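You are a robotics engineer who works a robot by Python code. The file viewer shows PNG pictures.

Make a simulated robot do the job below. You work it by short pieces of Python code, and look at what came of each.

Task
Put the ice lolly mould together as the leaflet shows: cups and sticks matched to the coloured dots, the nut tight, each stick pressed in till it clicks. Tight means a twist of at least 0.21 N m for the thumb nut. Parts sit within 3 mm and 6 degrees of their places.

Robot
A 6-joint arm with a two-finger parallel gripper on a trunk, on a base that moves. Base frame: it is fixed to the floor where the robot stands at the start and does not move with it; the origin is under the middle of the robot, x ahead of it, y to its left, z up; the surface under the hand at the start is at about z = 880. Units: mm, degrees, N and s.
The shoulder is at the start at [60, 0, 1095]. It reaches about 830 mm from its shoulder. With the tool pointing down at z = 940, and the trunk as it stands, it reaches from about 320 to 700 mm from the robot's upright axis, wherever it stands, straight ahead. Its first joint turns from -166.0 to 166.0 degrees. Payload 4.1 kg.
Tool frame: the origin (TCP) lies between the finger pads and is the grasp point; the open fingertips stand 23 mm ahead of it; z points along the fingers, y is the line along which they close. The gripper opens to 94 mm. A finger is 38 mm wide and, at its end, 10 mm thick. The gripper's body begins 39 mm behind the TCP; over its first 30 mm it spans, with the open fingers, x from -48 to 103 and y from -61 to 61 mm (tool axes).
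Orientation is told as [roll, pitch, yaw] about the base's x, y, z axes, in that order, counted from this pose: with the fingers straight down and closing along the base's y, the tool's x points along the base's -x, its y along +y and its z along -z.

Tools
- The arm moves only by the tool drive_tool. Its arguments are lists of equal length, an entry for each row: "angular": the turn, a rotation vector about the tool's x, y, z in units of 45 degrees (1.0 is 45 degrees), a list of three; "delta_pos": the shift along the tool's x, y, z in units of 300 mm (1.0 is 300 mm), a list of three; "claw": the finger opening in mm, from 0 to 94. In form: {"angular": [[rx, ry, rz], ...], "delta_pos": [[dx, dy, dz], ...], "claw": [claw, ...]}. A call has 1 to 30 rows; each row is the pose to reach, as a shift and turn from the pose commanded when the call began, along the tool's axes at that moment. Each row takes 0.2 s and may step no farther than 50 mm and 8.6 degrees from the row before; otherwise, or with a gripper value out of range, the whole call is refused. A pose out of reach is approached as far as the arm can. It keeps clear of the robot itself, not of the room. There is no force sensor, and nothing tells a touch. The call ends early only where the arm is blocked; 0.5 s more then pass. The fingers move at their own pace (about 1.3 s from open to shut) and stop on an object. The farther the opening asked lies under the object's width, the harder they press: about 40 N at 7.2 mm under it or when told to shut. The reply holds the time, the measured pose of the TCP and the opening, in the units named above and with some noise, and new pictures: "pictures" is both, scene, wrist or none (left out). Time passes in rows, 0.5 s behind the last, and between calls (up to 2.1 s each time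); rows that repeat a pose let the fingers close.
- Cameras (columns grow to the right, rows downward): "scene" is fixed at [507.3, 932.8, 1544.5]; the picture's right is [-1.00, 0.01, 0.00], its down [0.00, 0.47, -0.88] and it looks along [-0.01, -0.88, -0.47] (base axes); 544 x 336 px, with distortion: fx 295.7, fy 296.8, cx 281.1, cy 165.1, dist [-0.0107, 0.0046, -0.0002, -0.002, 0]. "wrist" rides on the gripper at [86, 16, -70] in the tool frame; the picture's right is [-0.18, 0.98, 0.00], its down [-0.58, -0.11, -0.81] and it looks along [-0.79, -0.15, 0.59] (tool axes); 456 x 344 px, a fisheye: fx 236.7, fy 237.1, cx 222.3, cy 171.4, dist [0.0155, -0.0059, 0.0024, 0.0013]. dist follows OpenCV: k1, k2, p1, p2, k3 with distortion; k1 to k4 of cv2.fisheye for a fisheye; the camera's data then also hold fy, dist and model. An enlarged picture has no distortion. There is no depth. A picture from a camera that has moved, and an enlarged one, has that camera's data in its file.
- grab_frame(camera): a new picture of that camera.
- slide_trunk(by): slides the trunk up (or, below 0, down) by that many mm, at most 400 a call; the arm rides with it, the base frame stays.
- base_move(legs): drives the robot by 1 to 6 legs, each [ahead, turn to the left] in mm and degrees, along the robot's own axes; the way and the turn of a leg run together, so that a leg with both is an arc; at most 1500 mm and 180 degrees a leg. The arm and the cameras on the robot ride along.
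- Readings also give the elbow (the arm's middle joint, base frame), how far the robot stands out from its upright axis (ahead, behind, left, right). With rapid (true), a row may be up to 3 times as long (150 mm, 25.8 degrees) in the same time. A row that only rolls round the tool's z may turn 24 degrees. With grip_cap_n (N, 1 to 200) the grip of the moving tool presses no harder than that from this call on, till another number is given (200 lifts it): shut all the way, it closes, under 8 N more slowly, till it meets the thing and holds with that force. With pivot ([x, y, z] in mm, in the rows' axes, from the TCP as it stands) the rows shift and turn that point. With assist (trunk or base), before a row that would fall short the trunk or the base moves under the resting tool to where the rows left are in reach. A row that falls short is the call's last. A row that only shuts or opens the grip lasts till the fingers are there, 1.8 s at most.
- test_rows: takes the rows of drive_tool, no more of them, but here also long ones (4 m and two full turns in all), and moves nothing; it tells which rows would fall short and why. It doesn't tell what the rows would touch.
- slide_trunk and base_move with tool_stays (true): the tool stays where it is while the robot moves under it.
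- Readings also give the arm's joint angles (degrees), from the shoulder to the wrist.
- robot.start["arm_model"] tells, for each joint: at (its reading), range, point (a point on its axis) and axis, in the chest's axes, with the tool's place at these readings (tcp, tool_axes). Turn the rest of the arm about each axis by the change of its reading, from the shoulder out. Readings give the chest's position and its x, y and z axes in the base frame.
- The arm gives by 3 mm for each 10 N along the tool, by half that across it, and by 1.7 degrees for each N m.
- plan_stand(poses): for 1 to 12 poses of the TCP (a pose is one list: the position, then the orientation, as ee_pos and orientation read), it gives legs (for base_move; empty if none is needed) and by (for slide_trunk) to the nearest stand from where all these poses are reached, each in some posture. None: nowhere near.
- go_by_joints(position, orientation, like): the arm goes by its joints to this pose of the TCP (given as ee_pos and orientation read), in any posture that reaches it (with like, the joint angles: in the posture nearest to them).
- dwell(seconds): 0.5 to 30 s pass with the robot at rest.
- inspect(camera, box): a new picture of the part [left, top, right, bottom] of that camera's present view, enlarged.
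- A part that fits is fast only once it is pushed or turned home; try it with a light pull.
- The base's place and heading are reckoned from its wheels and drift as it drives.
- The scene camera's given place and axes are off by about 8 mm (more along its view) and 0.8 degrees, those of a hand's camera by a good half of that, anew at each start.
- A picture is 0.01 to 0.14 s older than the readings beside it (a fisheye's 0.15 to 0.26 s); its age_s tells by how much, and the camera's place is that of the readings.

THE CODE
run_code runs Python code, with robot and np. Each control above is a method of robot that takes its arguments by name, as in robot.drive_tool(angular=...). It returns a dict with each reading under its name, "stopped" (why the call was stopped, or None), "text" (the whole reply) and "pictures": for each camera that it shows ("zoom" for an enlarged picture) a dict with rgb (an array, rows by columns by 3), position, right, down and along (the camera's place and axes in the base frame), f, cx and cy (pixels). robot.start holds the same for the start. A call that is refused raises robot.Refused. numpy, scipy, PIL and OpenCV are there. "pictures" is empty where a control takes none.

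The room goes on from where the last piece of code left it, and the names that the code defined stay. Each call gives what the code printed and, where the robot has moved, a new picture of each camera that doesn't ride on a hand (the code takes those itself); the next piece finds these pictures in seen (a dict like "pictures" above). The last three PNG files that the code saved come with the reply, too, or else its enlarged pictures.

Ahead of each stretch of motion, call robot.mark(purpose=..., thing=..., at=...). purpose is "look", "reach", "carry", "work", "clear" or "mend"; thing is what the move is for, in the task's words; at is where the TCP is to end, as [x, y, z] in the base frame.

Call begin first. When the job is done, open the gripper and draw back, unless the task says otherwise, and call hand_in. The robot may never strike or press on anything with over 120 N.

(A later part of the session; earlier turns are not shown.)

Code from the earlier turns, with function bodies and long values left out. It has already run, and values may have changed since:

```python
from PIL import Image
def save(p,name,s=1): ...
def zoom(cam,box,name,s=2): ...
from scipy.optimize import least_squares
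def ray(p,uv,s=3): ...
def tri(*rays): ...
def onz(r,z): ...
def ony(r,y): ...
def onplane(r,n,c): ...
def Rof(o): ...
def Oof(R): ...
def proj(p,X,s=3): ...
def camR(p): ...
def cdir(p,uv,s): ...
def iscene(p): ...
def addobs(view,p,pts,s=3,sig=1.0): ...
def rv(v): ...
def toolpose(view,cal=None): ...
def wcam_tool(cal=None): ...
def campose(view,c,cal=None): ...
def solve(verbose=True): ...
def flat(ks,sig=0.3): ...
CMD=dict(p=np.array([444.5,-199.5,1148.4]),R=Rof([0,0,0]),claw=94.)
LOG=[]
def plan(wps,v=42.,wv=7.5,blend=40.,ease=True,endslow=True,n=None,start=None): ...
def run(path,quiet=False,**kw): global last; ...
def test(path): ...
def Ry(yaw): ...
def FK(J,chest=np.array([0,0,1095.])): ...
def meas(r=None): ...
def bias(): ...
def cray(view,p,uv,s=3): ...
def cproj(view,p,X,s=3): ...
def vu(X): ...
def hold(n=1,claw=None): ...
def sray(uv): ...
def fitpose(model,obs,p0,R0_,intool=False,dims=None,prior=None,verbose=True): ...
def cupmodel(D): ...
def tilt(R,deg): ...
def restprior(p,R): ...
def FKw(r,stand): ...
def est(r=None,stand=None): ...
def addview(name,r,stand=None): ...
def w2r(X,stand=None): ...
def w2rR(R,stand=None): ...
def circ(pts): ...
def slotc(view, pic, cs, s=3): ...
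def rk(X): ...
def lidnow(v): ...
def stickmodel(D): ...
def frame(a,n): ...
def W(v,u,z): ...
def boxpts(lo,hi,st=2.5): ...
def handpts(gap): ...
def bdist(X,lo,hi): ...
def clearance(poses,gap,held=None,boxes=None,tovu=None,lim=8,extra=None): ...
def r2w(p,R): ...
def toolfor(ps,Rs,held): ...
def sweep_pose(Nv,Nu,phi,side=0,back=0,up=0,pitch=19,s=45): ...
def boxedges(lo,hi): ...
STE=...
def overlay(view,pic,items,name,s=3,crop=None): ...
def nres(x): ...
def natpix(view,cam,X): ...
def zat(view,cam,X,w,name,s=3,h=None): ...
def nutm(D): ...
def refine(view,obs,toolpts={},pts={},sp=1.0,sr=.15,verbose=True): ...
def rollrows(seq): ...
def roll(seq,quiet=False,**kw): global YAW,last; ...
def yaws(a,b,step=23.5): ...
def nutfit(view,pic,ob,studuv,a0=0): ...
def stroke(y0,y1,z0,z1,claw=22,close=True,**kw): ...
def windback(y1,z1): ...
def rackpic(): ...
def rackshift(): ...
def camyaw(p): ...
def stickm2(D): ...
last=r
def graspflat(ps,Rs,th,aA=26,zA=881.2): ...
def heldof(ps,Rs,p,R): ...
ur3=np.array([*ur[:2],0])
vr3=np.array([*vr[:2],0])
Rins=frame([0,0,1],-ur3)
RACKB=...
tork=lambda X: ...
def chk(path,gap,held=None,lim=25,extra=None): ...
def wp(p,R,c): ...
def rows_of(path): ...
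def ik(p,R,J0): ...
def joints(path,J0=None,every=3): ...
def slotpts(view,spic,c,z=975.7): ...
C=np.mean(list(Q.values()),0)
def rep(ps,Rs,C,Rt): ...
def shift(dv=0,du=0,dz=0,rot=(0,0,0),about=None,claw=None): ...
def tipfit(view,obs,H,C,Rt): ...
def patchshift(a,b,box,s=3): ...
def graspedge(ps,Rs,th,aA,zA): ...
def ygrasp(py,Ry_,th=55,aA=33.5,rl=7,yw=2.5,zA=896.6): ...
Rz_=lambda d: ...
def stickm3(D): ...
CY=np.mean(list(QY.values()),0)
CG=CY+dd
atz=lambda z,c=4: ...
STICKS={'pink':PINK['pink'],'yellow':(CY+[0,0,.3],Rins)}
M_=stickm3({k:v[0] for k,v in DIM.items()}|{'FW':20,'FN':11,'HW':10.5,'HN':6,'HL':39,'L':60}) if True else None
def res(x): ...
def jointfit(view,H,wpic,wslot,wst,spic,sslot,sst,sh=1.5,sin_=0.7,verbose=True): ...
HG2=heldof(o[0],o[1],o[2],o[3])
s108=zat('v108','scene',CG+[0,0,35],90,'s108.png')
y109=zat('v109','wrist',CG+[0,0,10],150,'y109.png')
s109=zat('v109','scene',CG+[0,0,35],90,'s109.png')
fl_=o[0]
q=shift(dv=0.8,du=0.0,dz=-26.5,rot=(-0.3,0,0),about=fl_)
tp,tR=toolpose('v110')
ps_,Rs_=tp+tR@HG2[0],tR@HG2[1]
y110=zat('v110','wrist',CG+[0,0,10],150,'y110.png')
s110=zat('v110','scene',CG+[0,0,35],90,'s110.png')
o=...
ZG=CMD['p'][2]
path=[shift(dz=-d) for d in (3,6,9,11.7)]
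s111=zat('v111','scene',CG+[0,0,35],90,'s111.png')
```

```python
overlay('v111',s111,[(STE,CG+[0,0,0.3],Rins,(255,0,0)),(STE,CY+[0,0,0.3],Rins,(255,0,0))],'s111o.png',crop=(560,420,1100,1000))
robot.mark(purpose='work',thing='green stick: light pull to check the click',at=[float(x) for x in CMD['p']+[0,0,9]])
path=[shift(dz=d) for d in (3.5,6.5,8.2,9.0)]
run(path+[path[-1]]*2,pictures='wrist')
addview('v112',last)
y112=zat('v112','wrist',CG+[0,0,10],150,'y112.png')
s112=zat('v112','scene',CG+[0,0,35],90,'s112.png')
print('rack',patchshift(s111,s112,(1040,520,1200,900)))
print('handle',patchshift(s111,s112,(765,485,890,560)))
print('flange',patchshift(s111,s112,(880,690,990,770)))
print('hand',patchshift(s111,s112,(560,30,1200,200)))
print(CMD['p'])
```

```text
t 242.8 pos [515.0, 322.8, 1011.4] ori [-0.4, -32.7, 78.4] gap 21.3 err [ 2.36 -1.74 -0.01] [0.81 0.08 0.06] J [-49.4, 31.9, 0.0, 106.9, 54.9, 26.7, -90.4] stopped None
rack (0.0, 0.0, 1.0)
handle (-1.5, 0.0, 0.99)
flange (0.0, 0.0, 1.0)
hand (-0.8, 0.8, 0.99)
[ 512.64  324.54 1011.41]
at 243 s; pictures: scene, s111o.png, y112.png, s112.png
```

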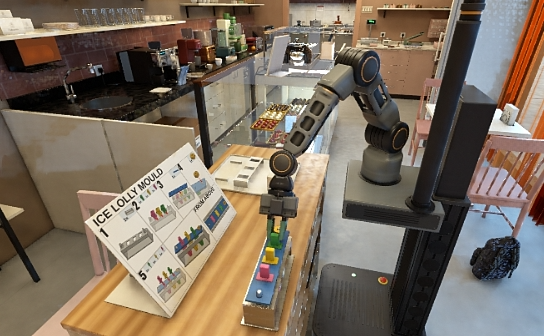

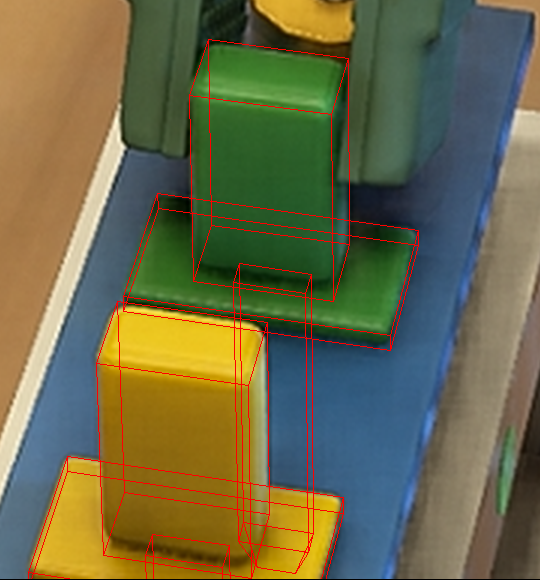

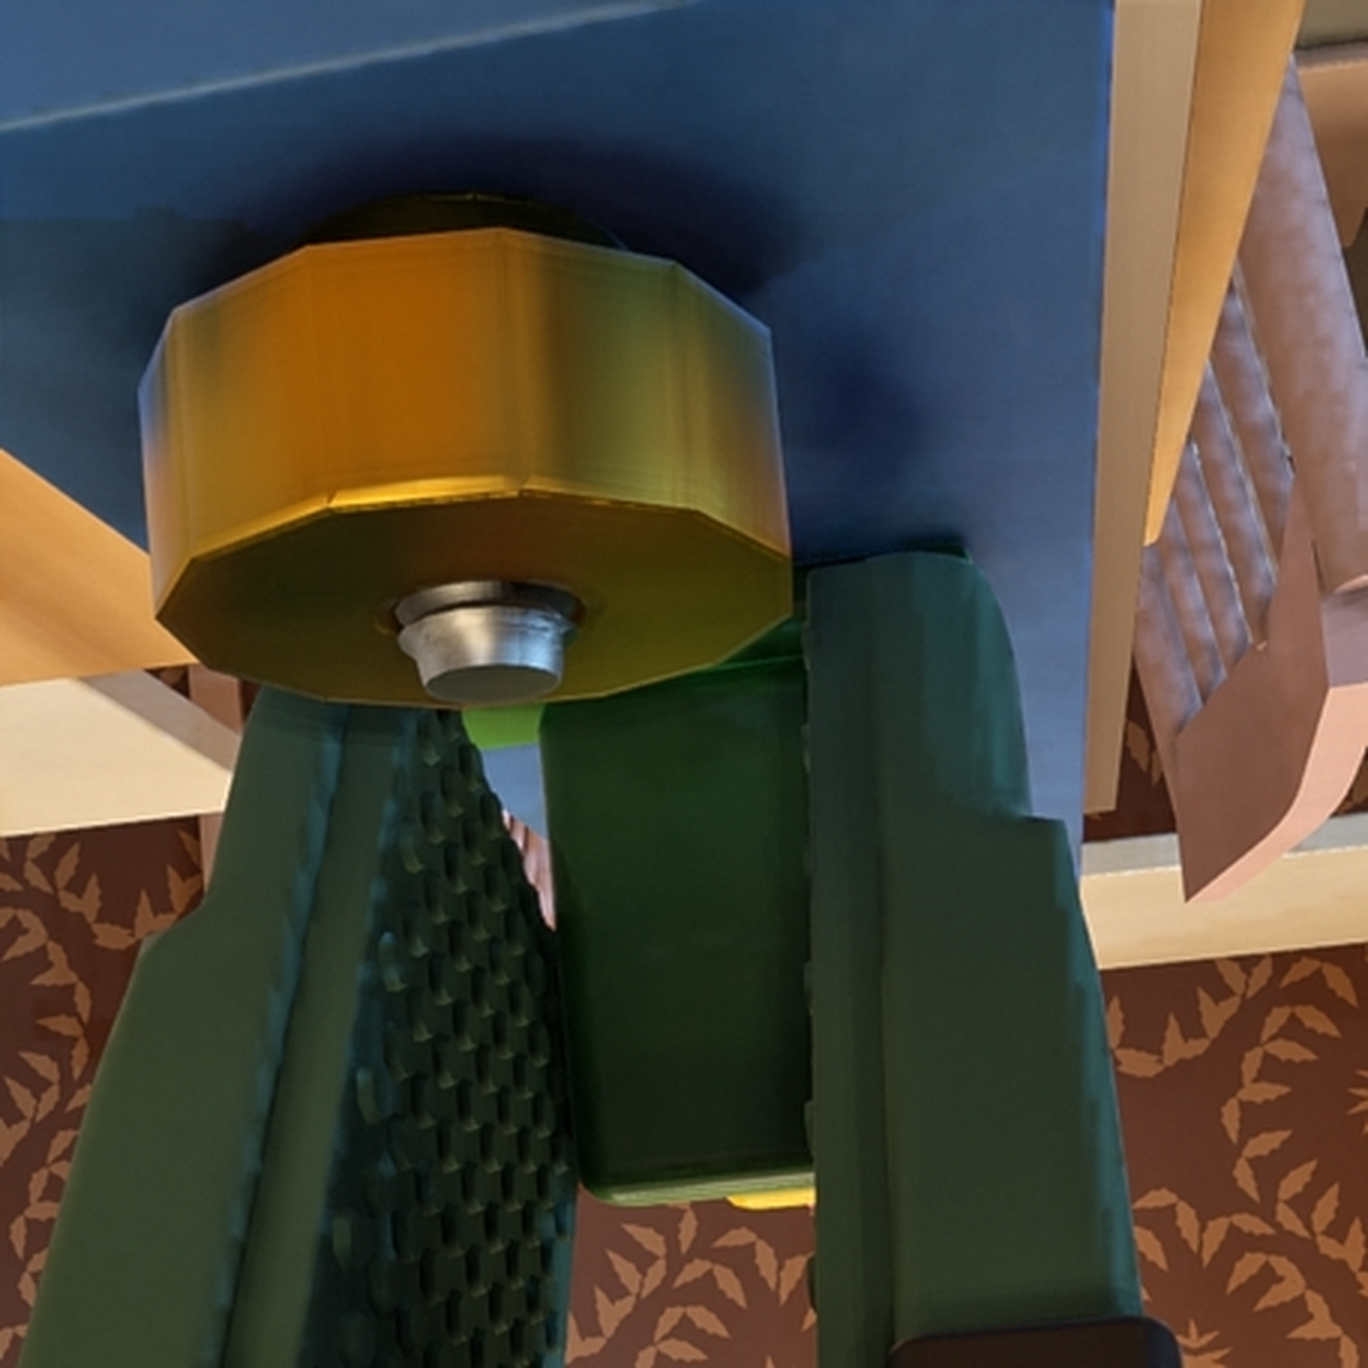

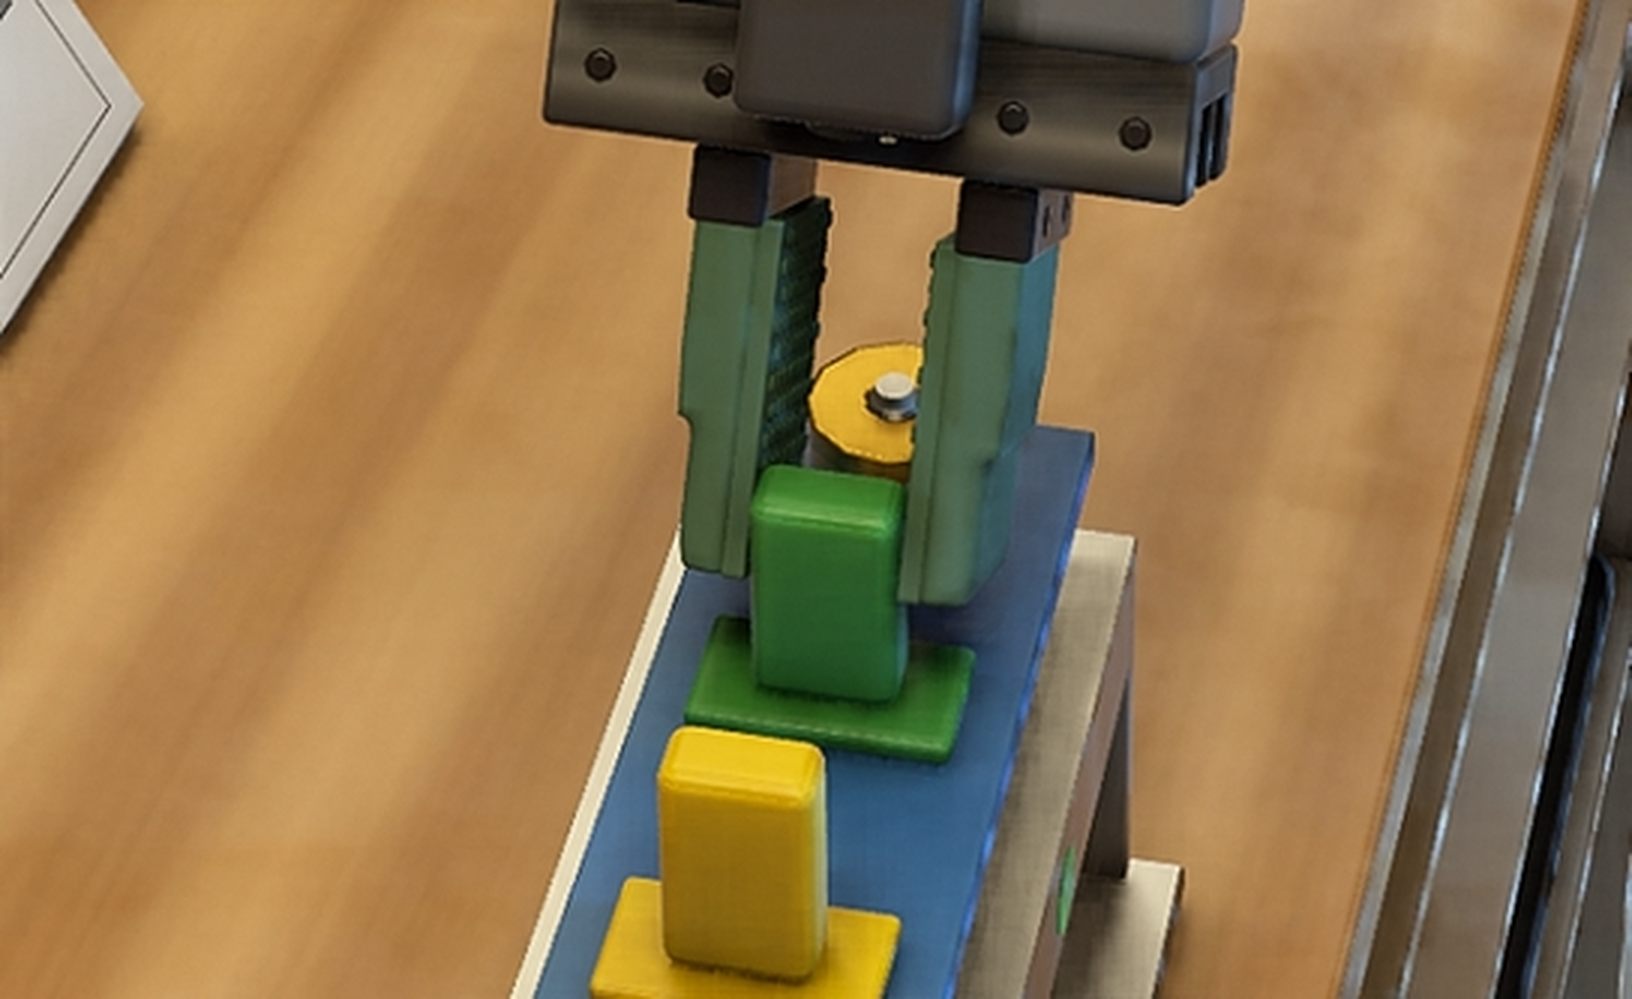

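```python
robot.mark(purpose='clear',thing='green stick',at=[float(x) for x in CMD['p']+[-15,-60,90]])
run(hold(1,claw=38)+hold(1,claw=38),pictures='wrist')
addview('v113',last)
y113=zat('v113','wrist',CG+[0,0,10],150,'y113.png')
s113=zat('v113','scene',CG+[0,0,35],90,'s113.png')
print('rack',patchshift(s112,s113,(1040,520,1200,900)))
print('handle',patchshift(s112,s113,(765,485,890,560)))
print('flange',patchshift(s112,s113,(880,690,990,770)))
print('hand',patchshift(s112,s113,(560,30,1200,140)))
```

```text
t 243.8 pos [514.3, 325.5, 1012.1] ori [-0.4, -32.2, 78.6] gap 37.9 err [1.66 0.96 0.69] [0.32 0.18 0.26] J [-49.6, 31.9, 0.0, 106.5, 53.5, 26.6, -88.9] stopped None
rack (0.0, 0.0, 0.99)
handle (0.8, 0.0, 0.98)
flange (-0.8, 0.0, 0.93)
hand (1.5, 9.0, 0.97)
at 244 s; pictures: scene, y113.png, s113.png
```

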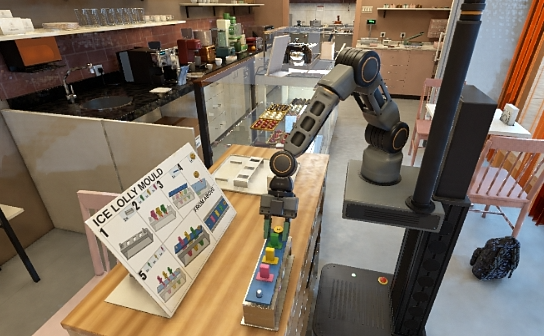

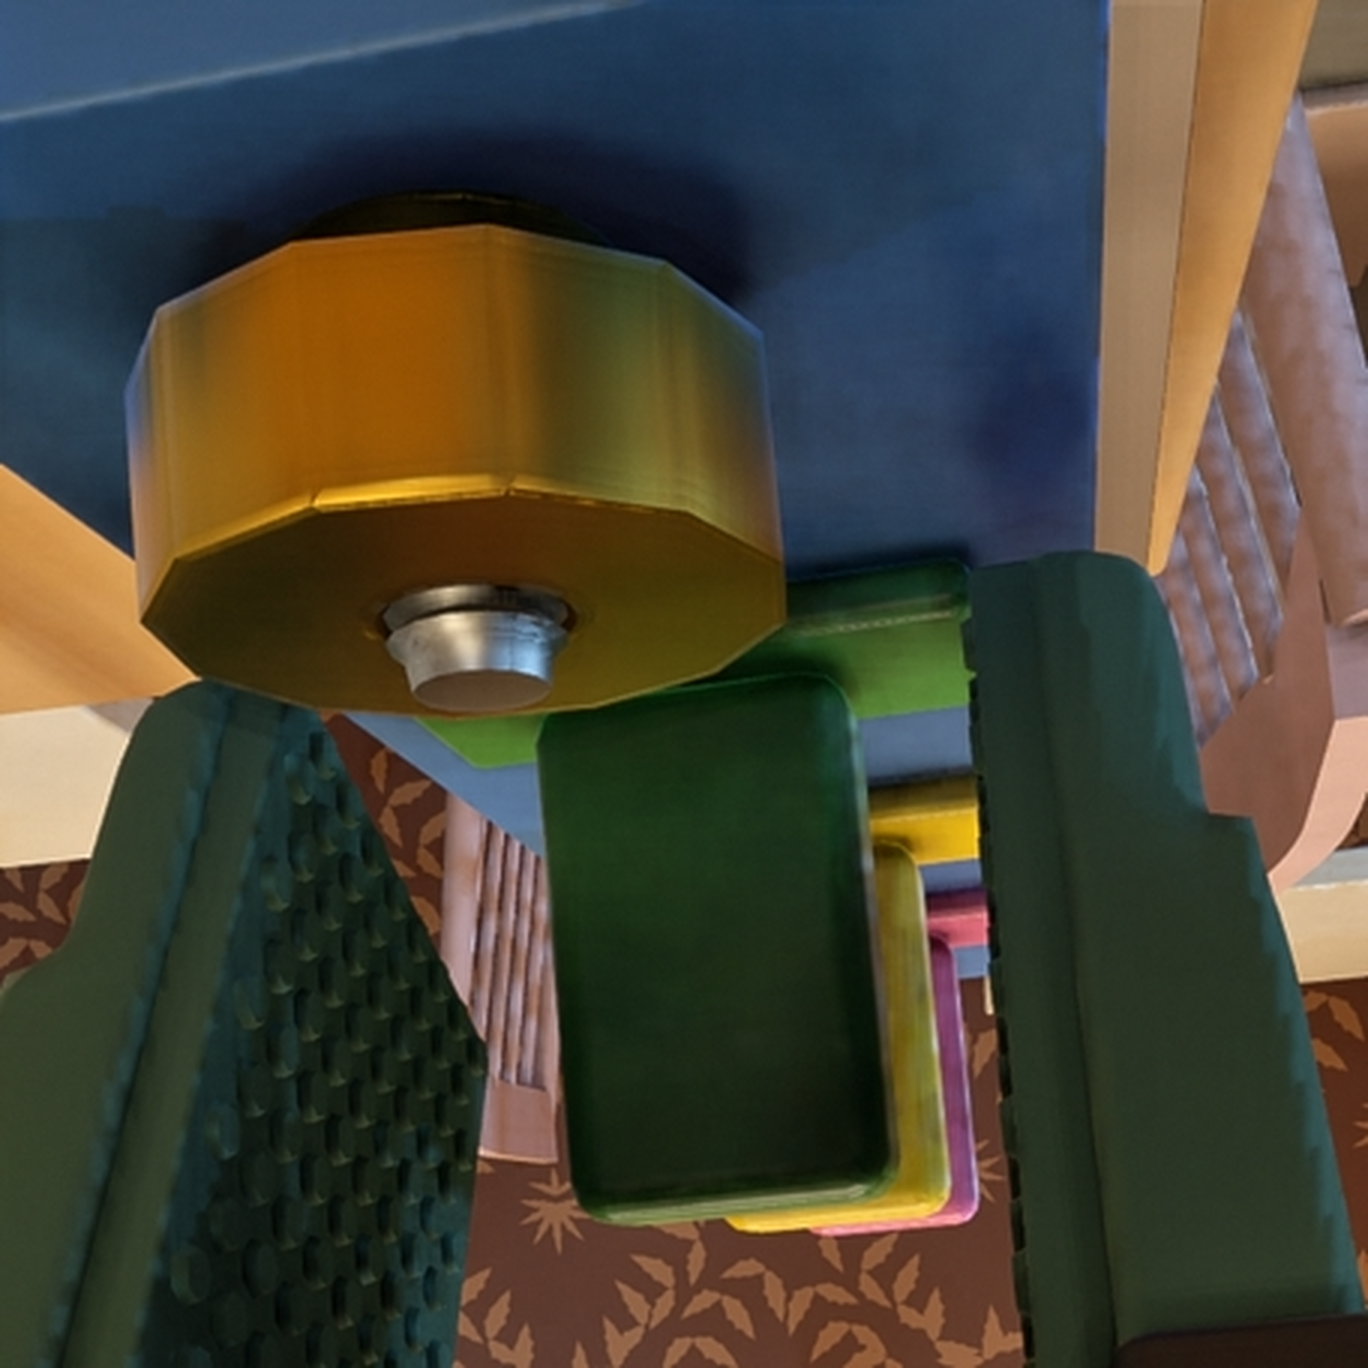

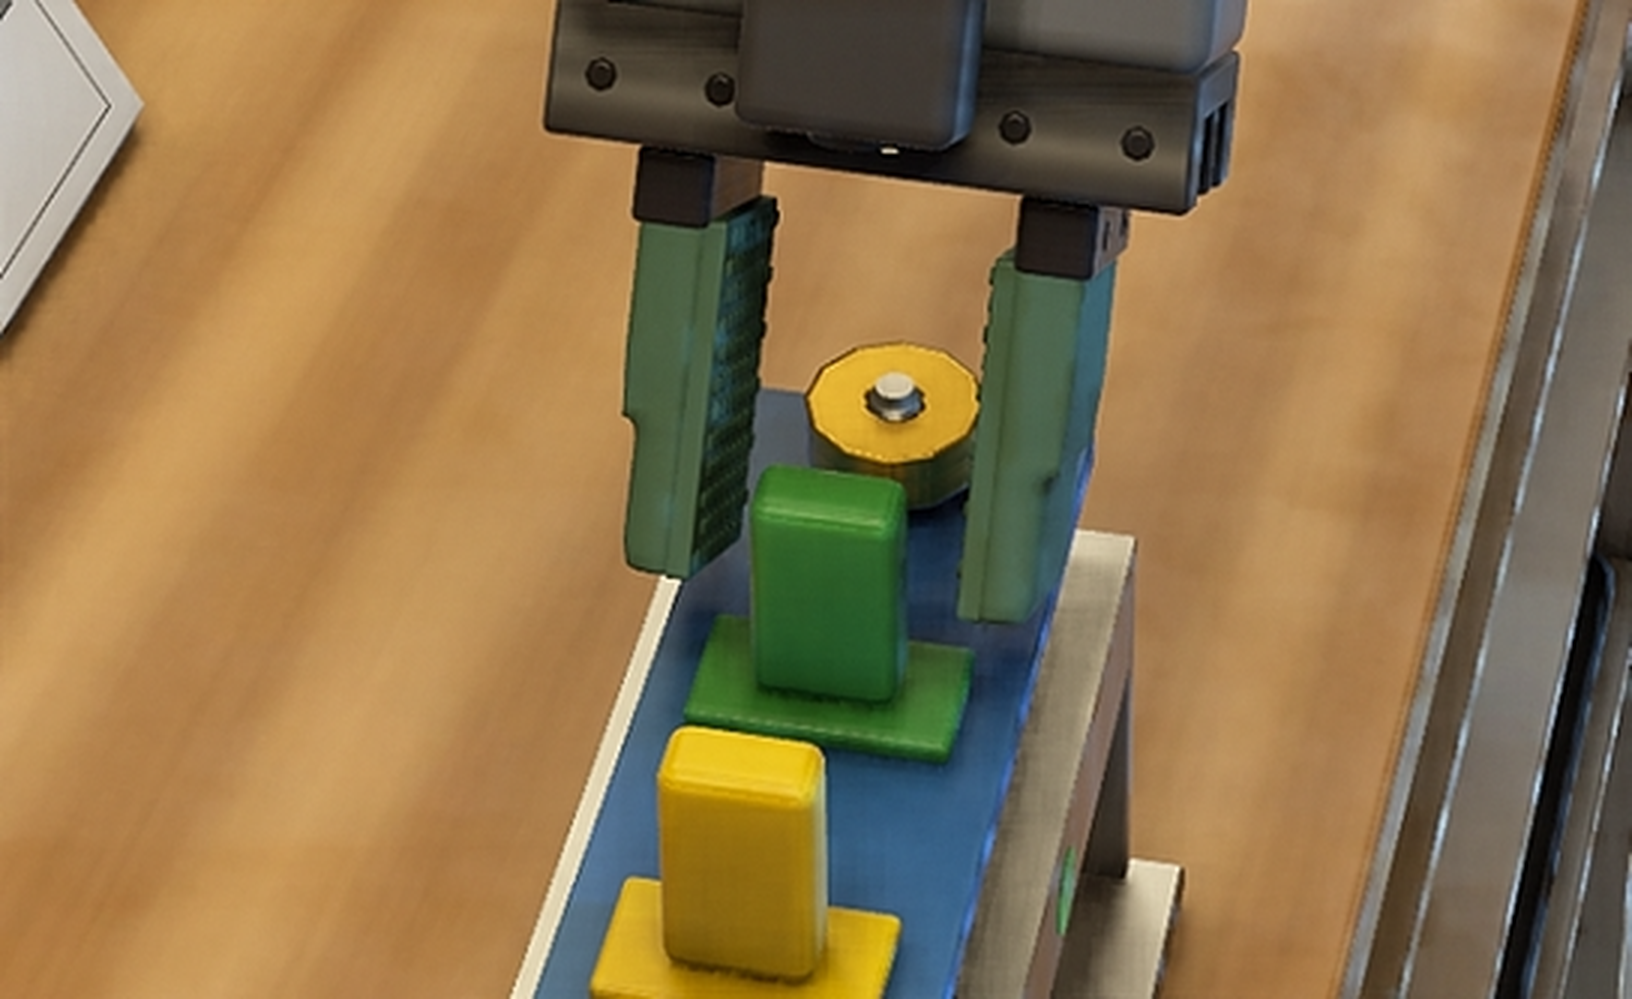

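```python
c0,cR0=r2w(CMD['p'],CMD['R'])
wps=[wp(c0+[0,0,45]-8*ur3,cR0,50),
     wp(c0+[0,0,115]-55*ur3-25*vr3,tilt(Ry(78.2),-28),80)]
path=plan(wps,v=35,blend=25)
chk(path,38,extra=STICKS|{'green':(CG+[0,0,.3],Rins)})
robot.mark(purpose='clear',thing='ice lolly mould',at=[float(x) for x in path[-1][0]])
run(path+[path[-1]],pictures='wrist')
addview('v114',last)
y114=zat('v114','wrist',CY+[0,0,10],170,'y114.png')
s114=zat('v114','scene',CY+[0,0,-10],150,'s114.png')
s114b=zat('v114','scene',CY+[0,0,10],90,'s114b.png')
```

```text
rack {('finger', 'lid'): (20.5, 0), ('finger', 'nut'): (11.0, 0), ('finger', 'stud'): (22.0, 0), ('finger', 'green'): (7.7, 0)}
 tray {}
t 245.4 pos [479.8, 275.1, 1129.6] ori [0.0, -28.1, 78.6] gap 79.8 err [ 2.69 -0.57  3.19] [ 0.1  -0.02  0.17] J [-47.5, 11.7, 0.0, 112.2, 31.5, 40.0, -67.2] stopped None
at 245 s; pictures: scene, y114.png, s114.png, s114b.png
```

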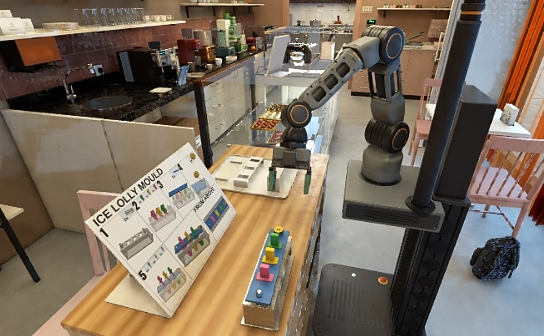

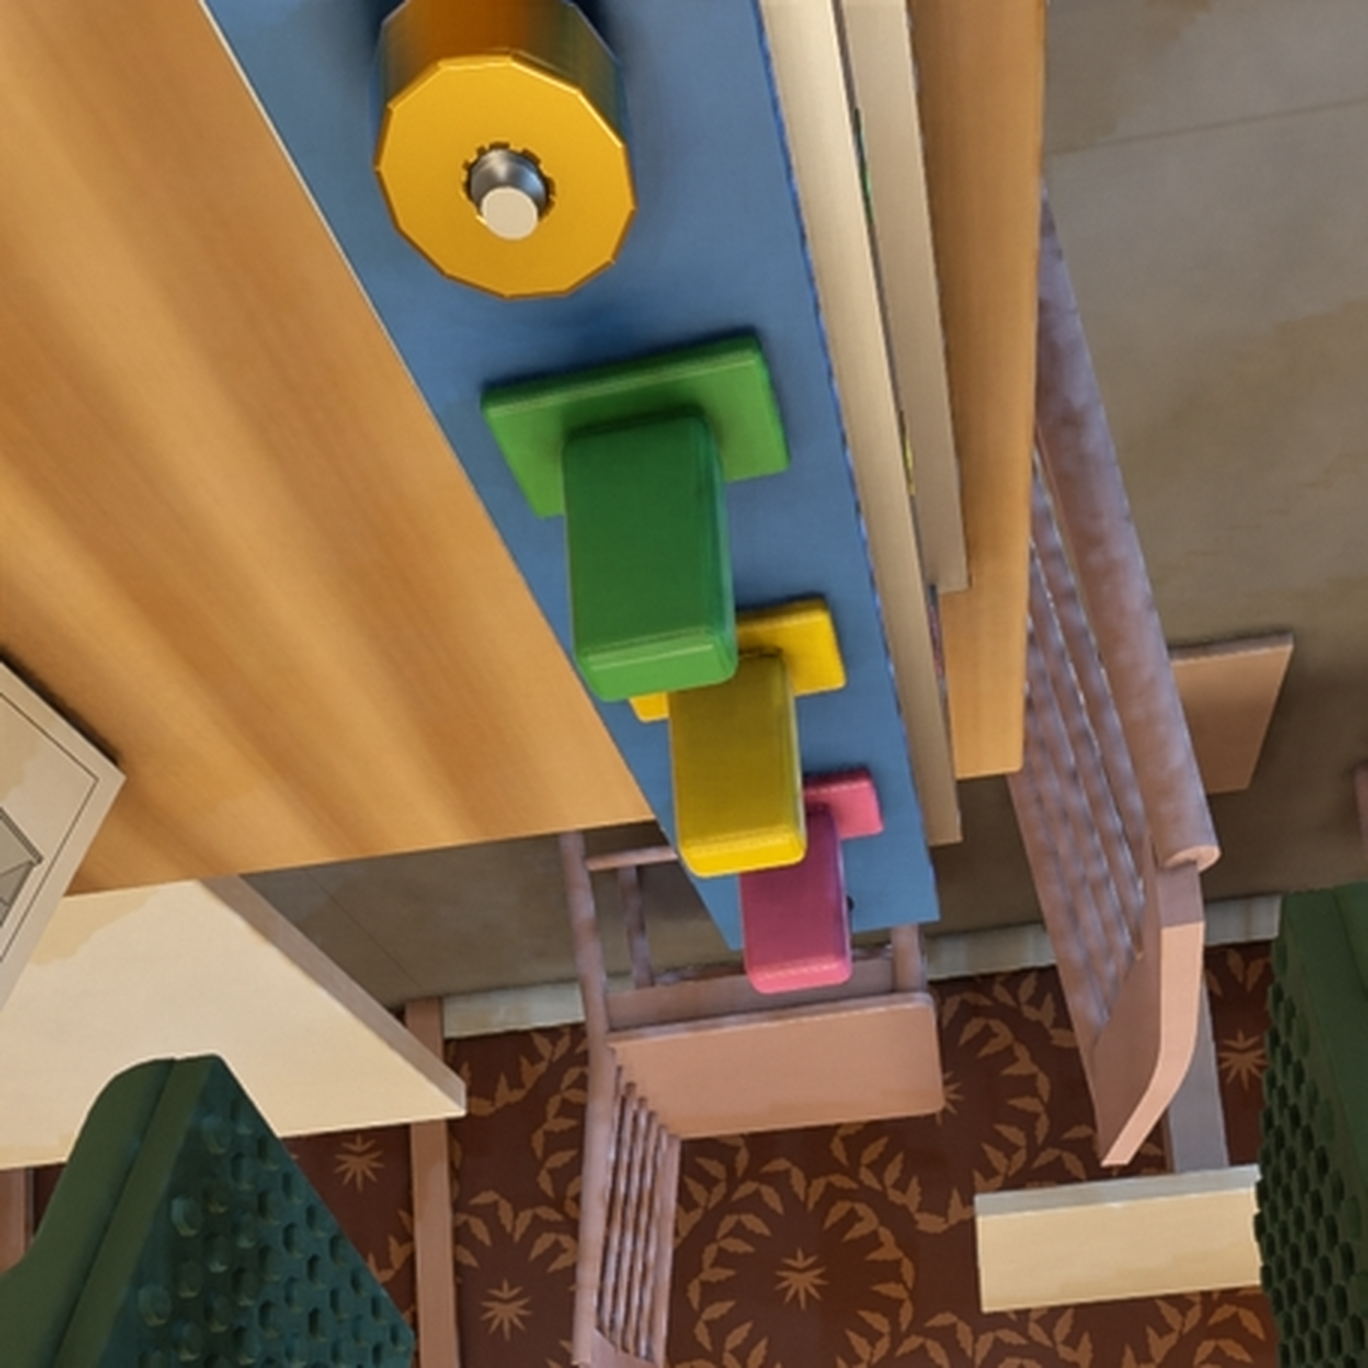

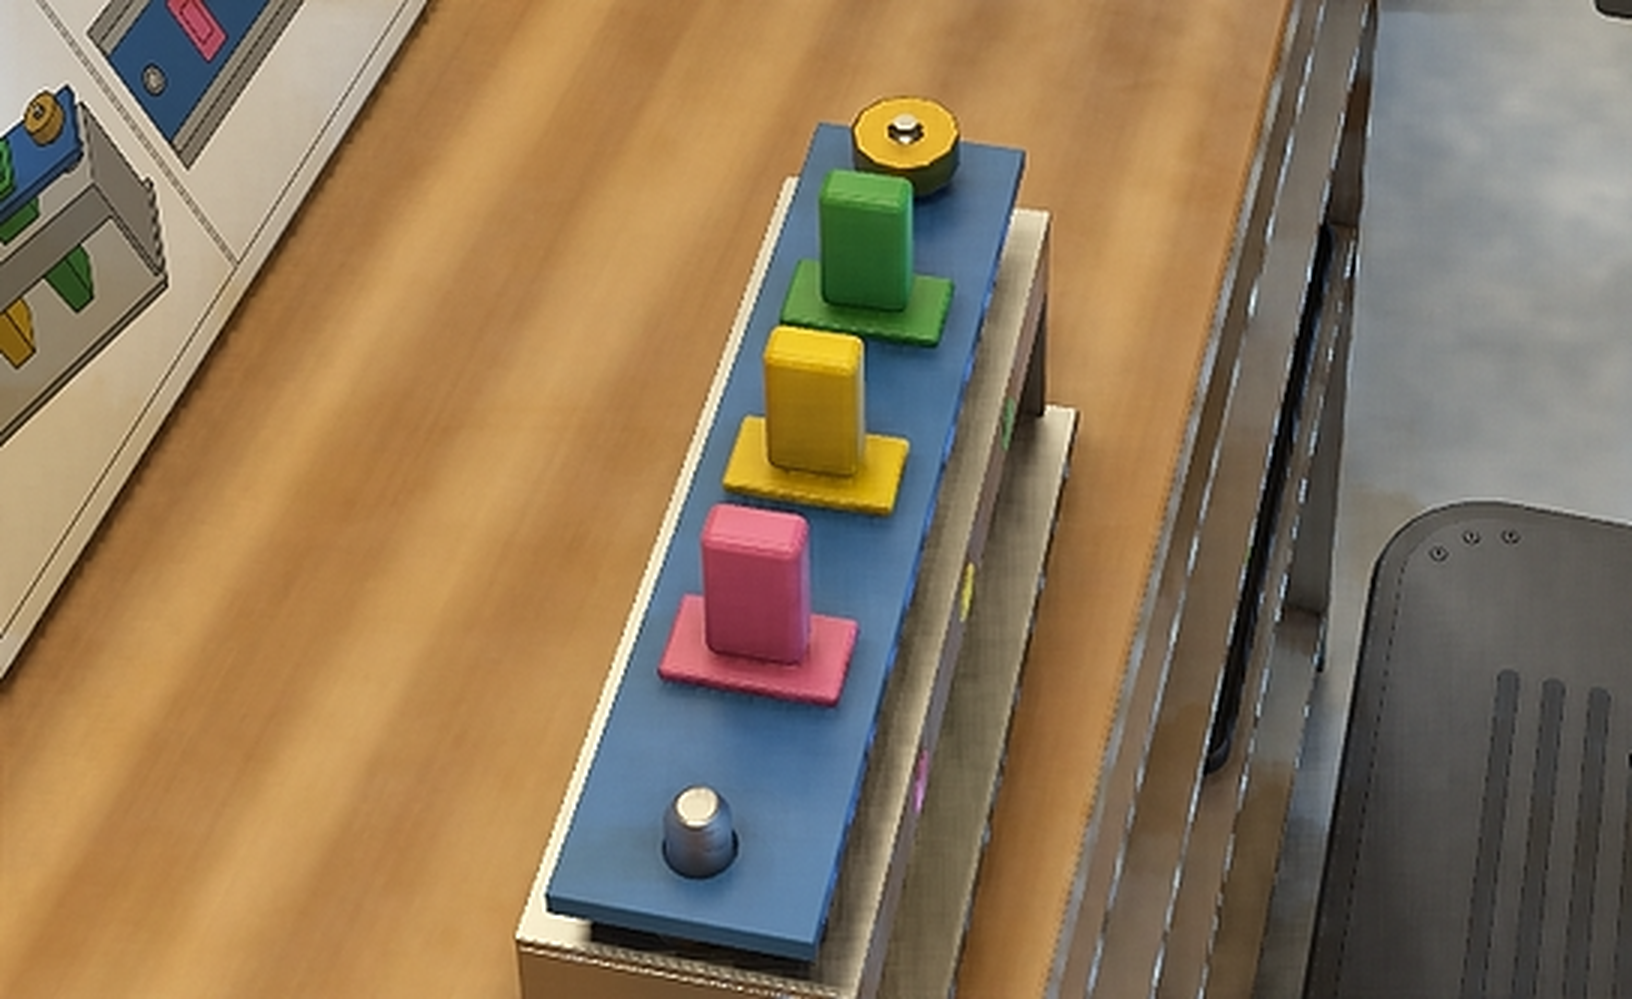

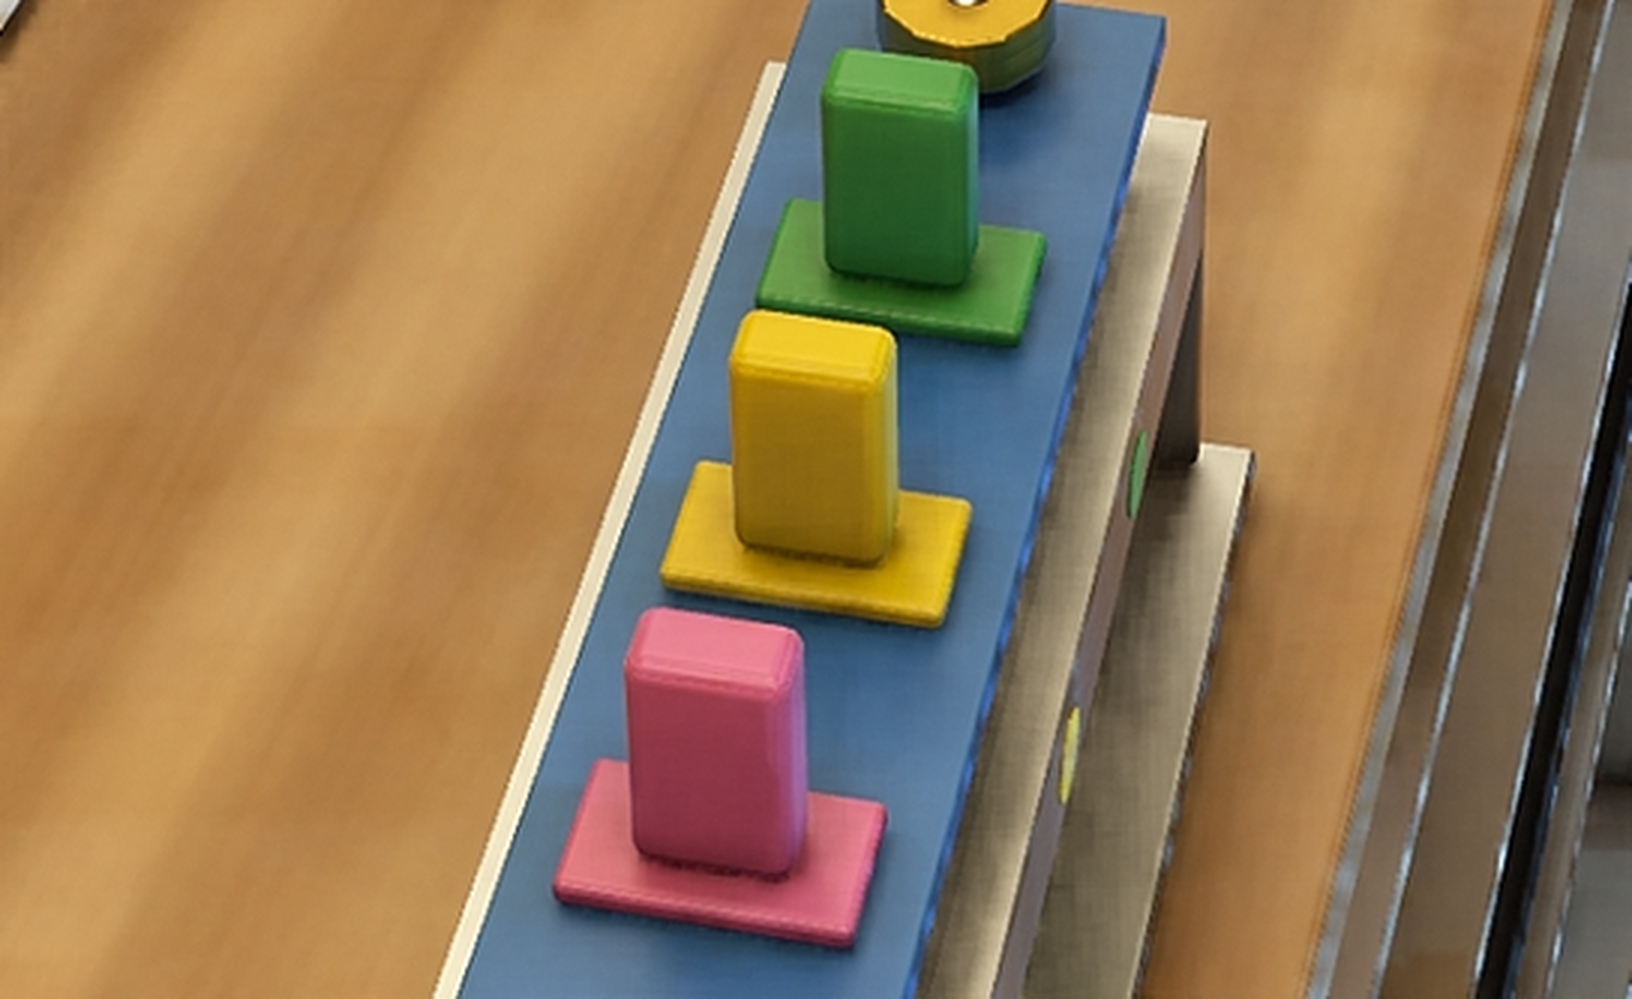

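```python
ob={'green':(CG,{'f--':(764,297),'f+-':(1014,333),'fh-+':(793,203),'fh++':(1042,237)}),
    'yellow':(CY,{'f--':(669,577),'f+-':(936,615),'fh-+':(702,465),'fh++':(967,504)}),
    'pink':(C,{'f--':(562,888),'f+-':(847,932),'fh-+':(598,764),'fh++':(882,807)})}
for n,(c_,oo) in ob.items():
    def res(x):
        R_=Rz_(x[2])@Rins; p_=c_+x[0]*vr3+x[1]*ur3+[0,0,0.3]
        return np.concatenate([(np.array(cproj('v114',s114b,p_+R_@M_[k]))-uv)/3 for k,uv in oo.items()])
    s_=least_squares(res,np.zeros(3)); print(n,'dv,du,yaw',np.round(s_.x,2),'rms px',np.round(np.sqrt(np.mean(res(s_.x)**2)),2))
zl=zoom('scene',[78,135,248,325],'leaf.png',s=2)
a=np.asarray(robot.start['pictures']['scene']['rgb']); b=np.asarray(robot.grab_frame(camera='scene')['pictures']['scene']['rgb'])
Image.fromarray(np.vstack([a[110:],b[110:]]).astype('uint8')).resize((544*3,452*3),Image.LANCZOS).save('cmp.png')
```

```text
green dv,du,yaw [ 0.25 -0.91 -0.02] rms px 0.75
yellow dv,du,yaw [ 0.19 -0.65  0.38] rms px 0.32
pink dv,du,yaw [ 0.23 -0.68  0.58] rms px 0.46
at 245 s; pictures: leaf.png, cmp.png
```

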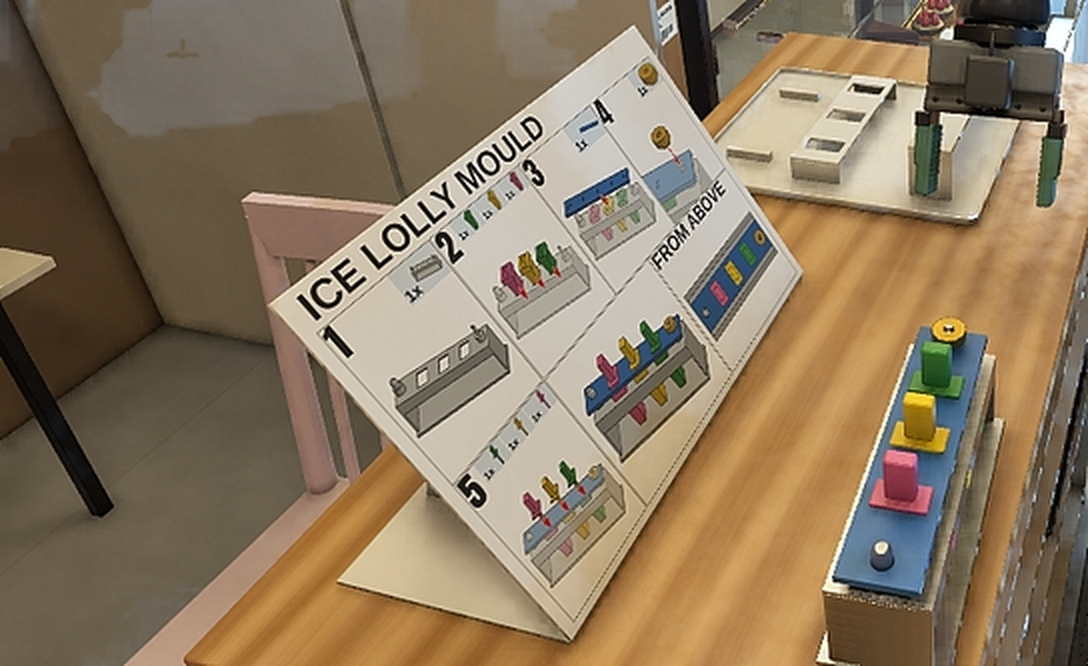

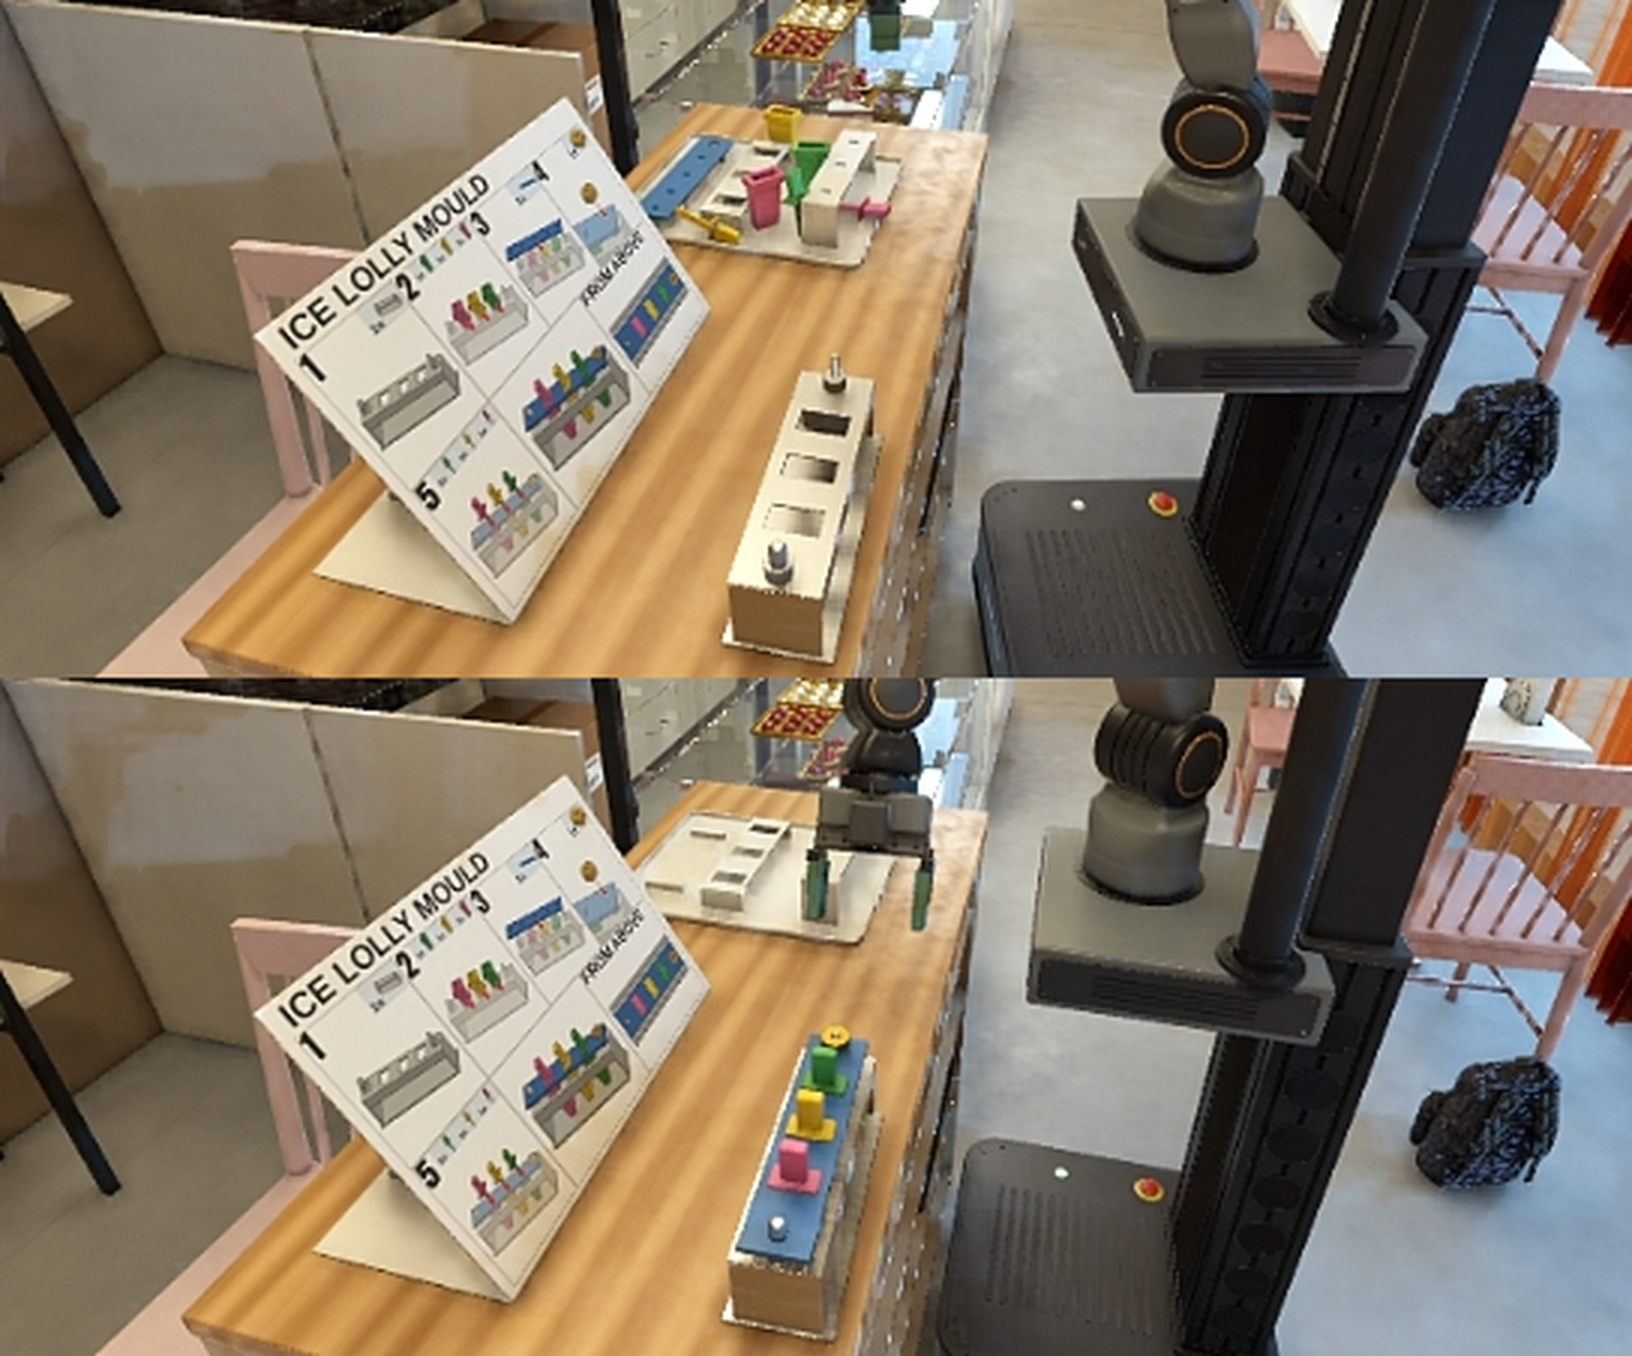

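Request:
hand_in()

```text
Handed in.
```

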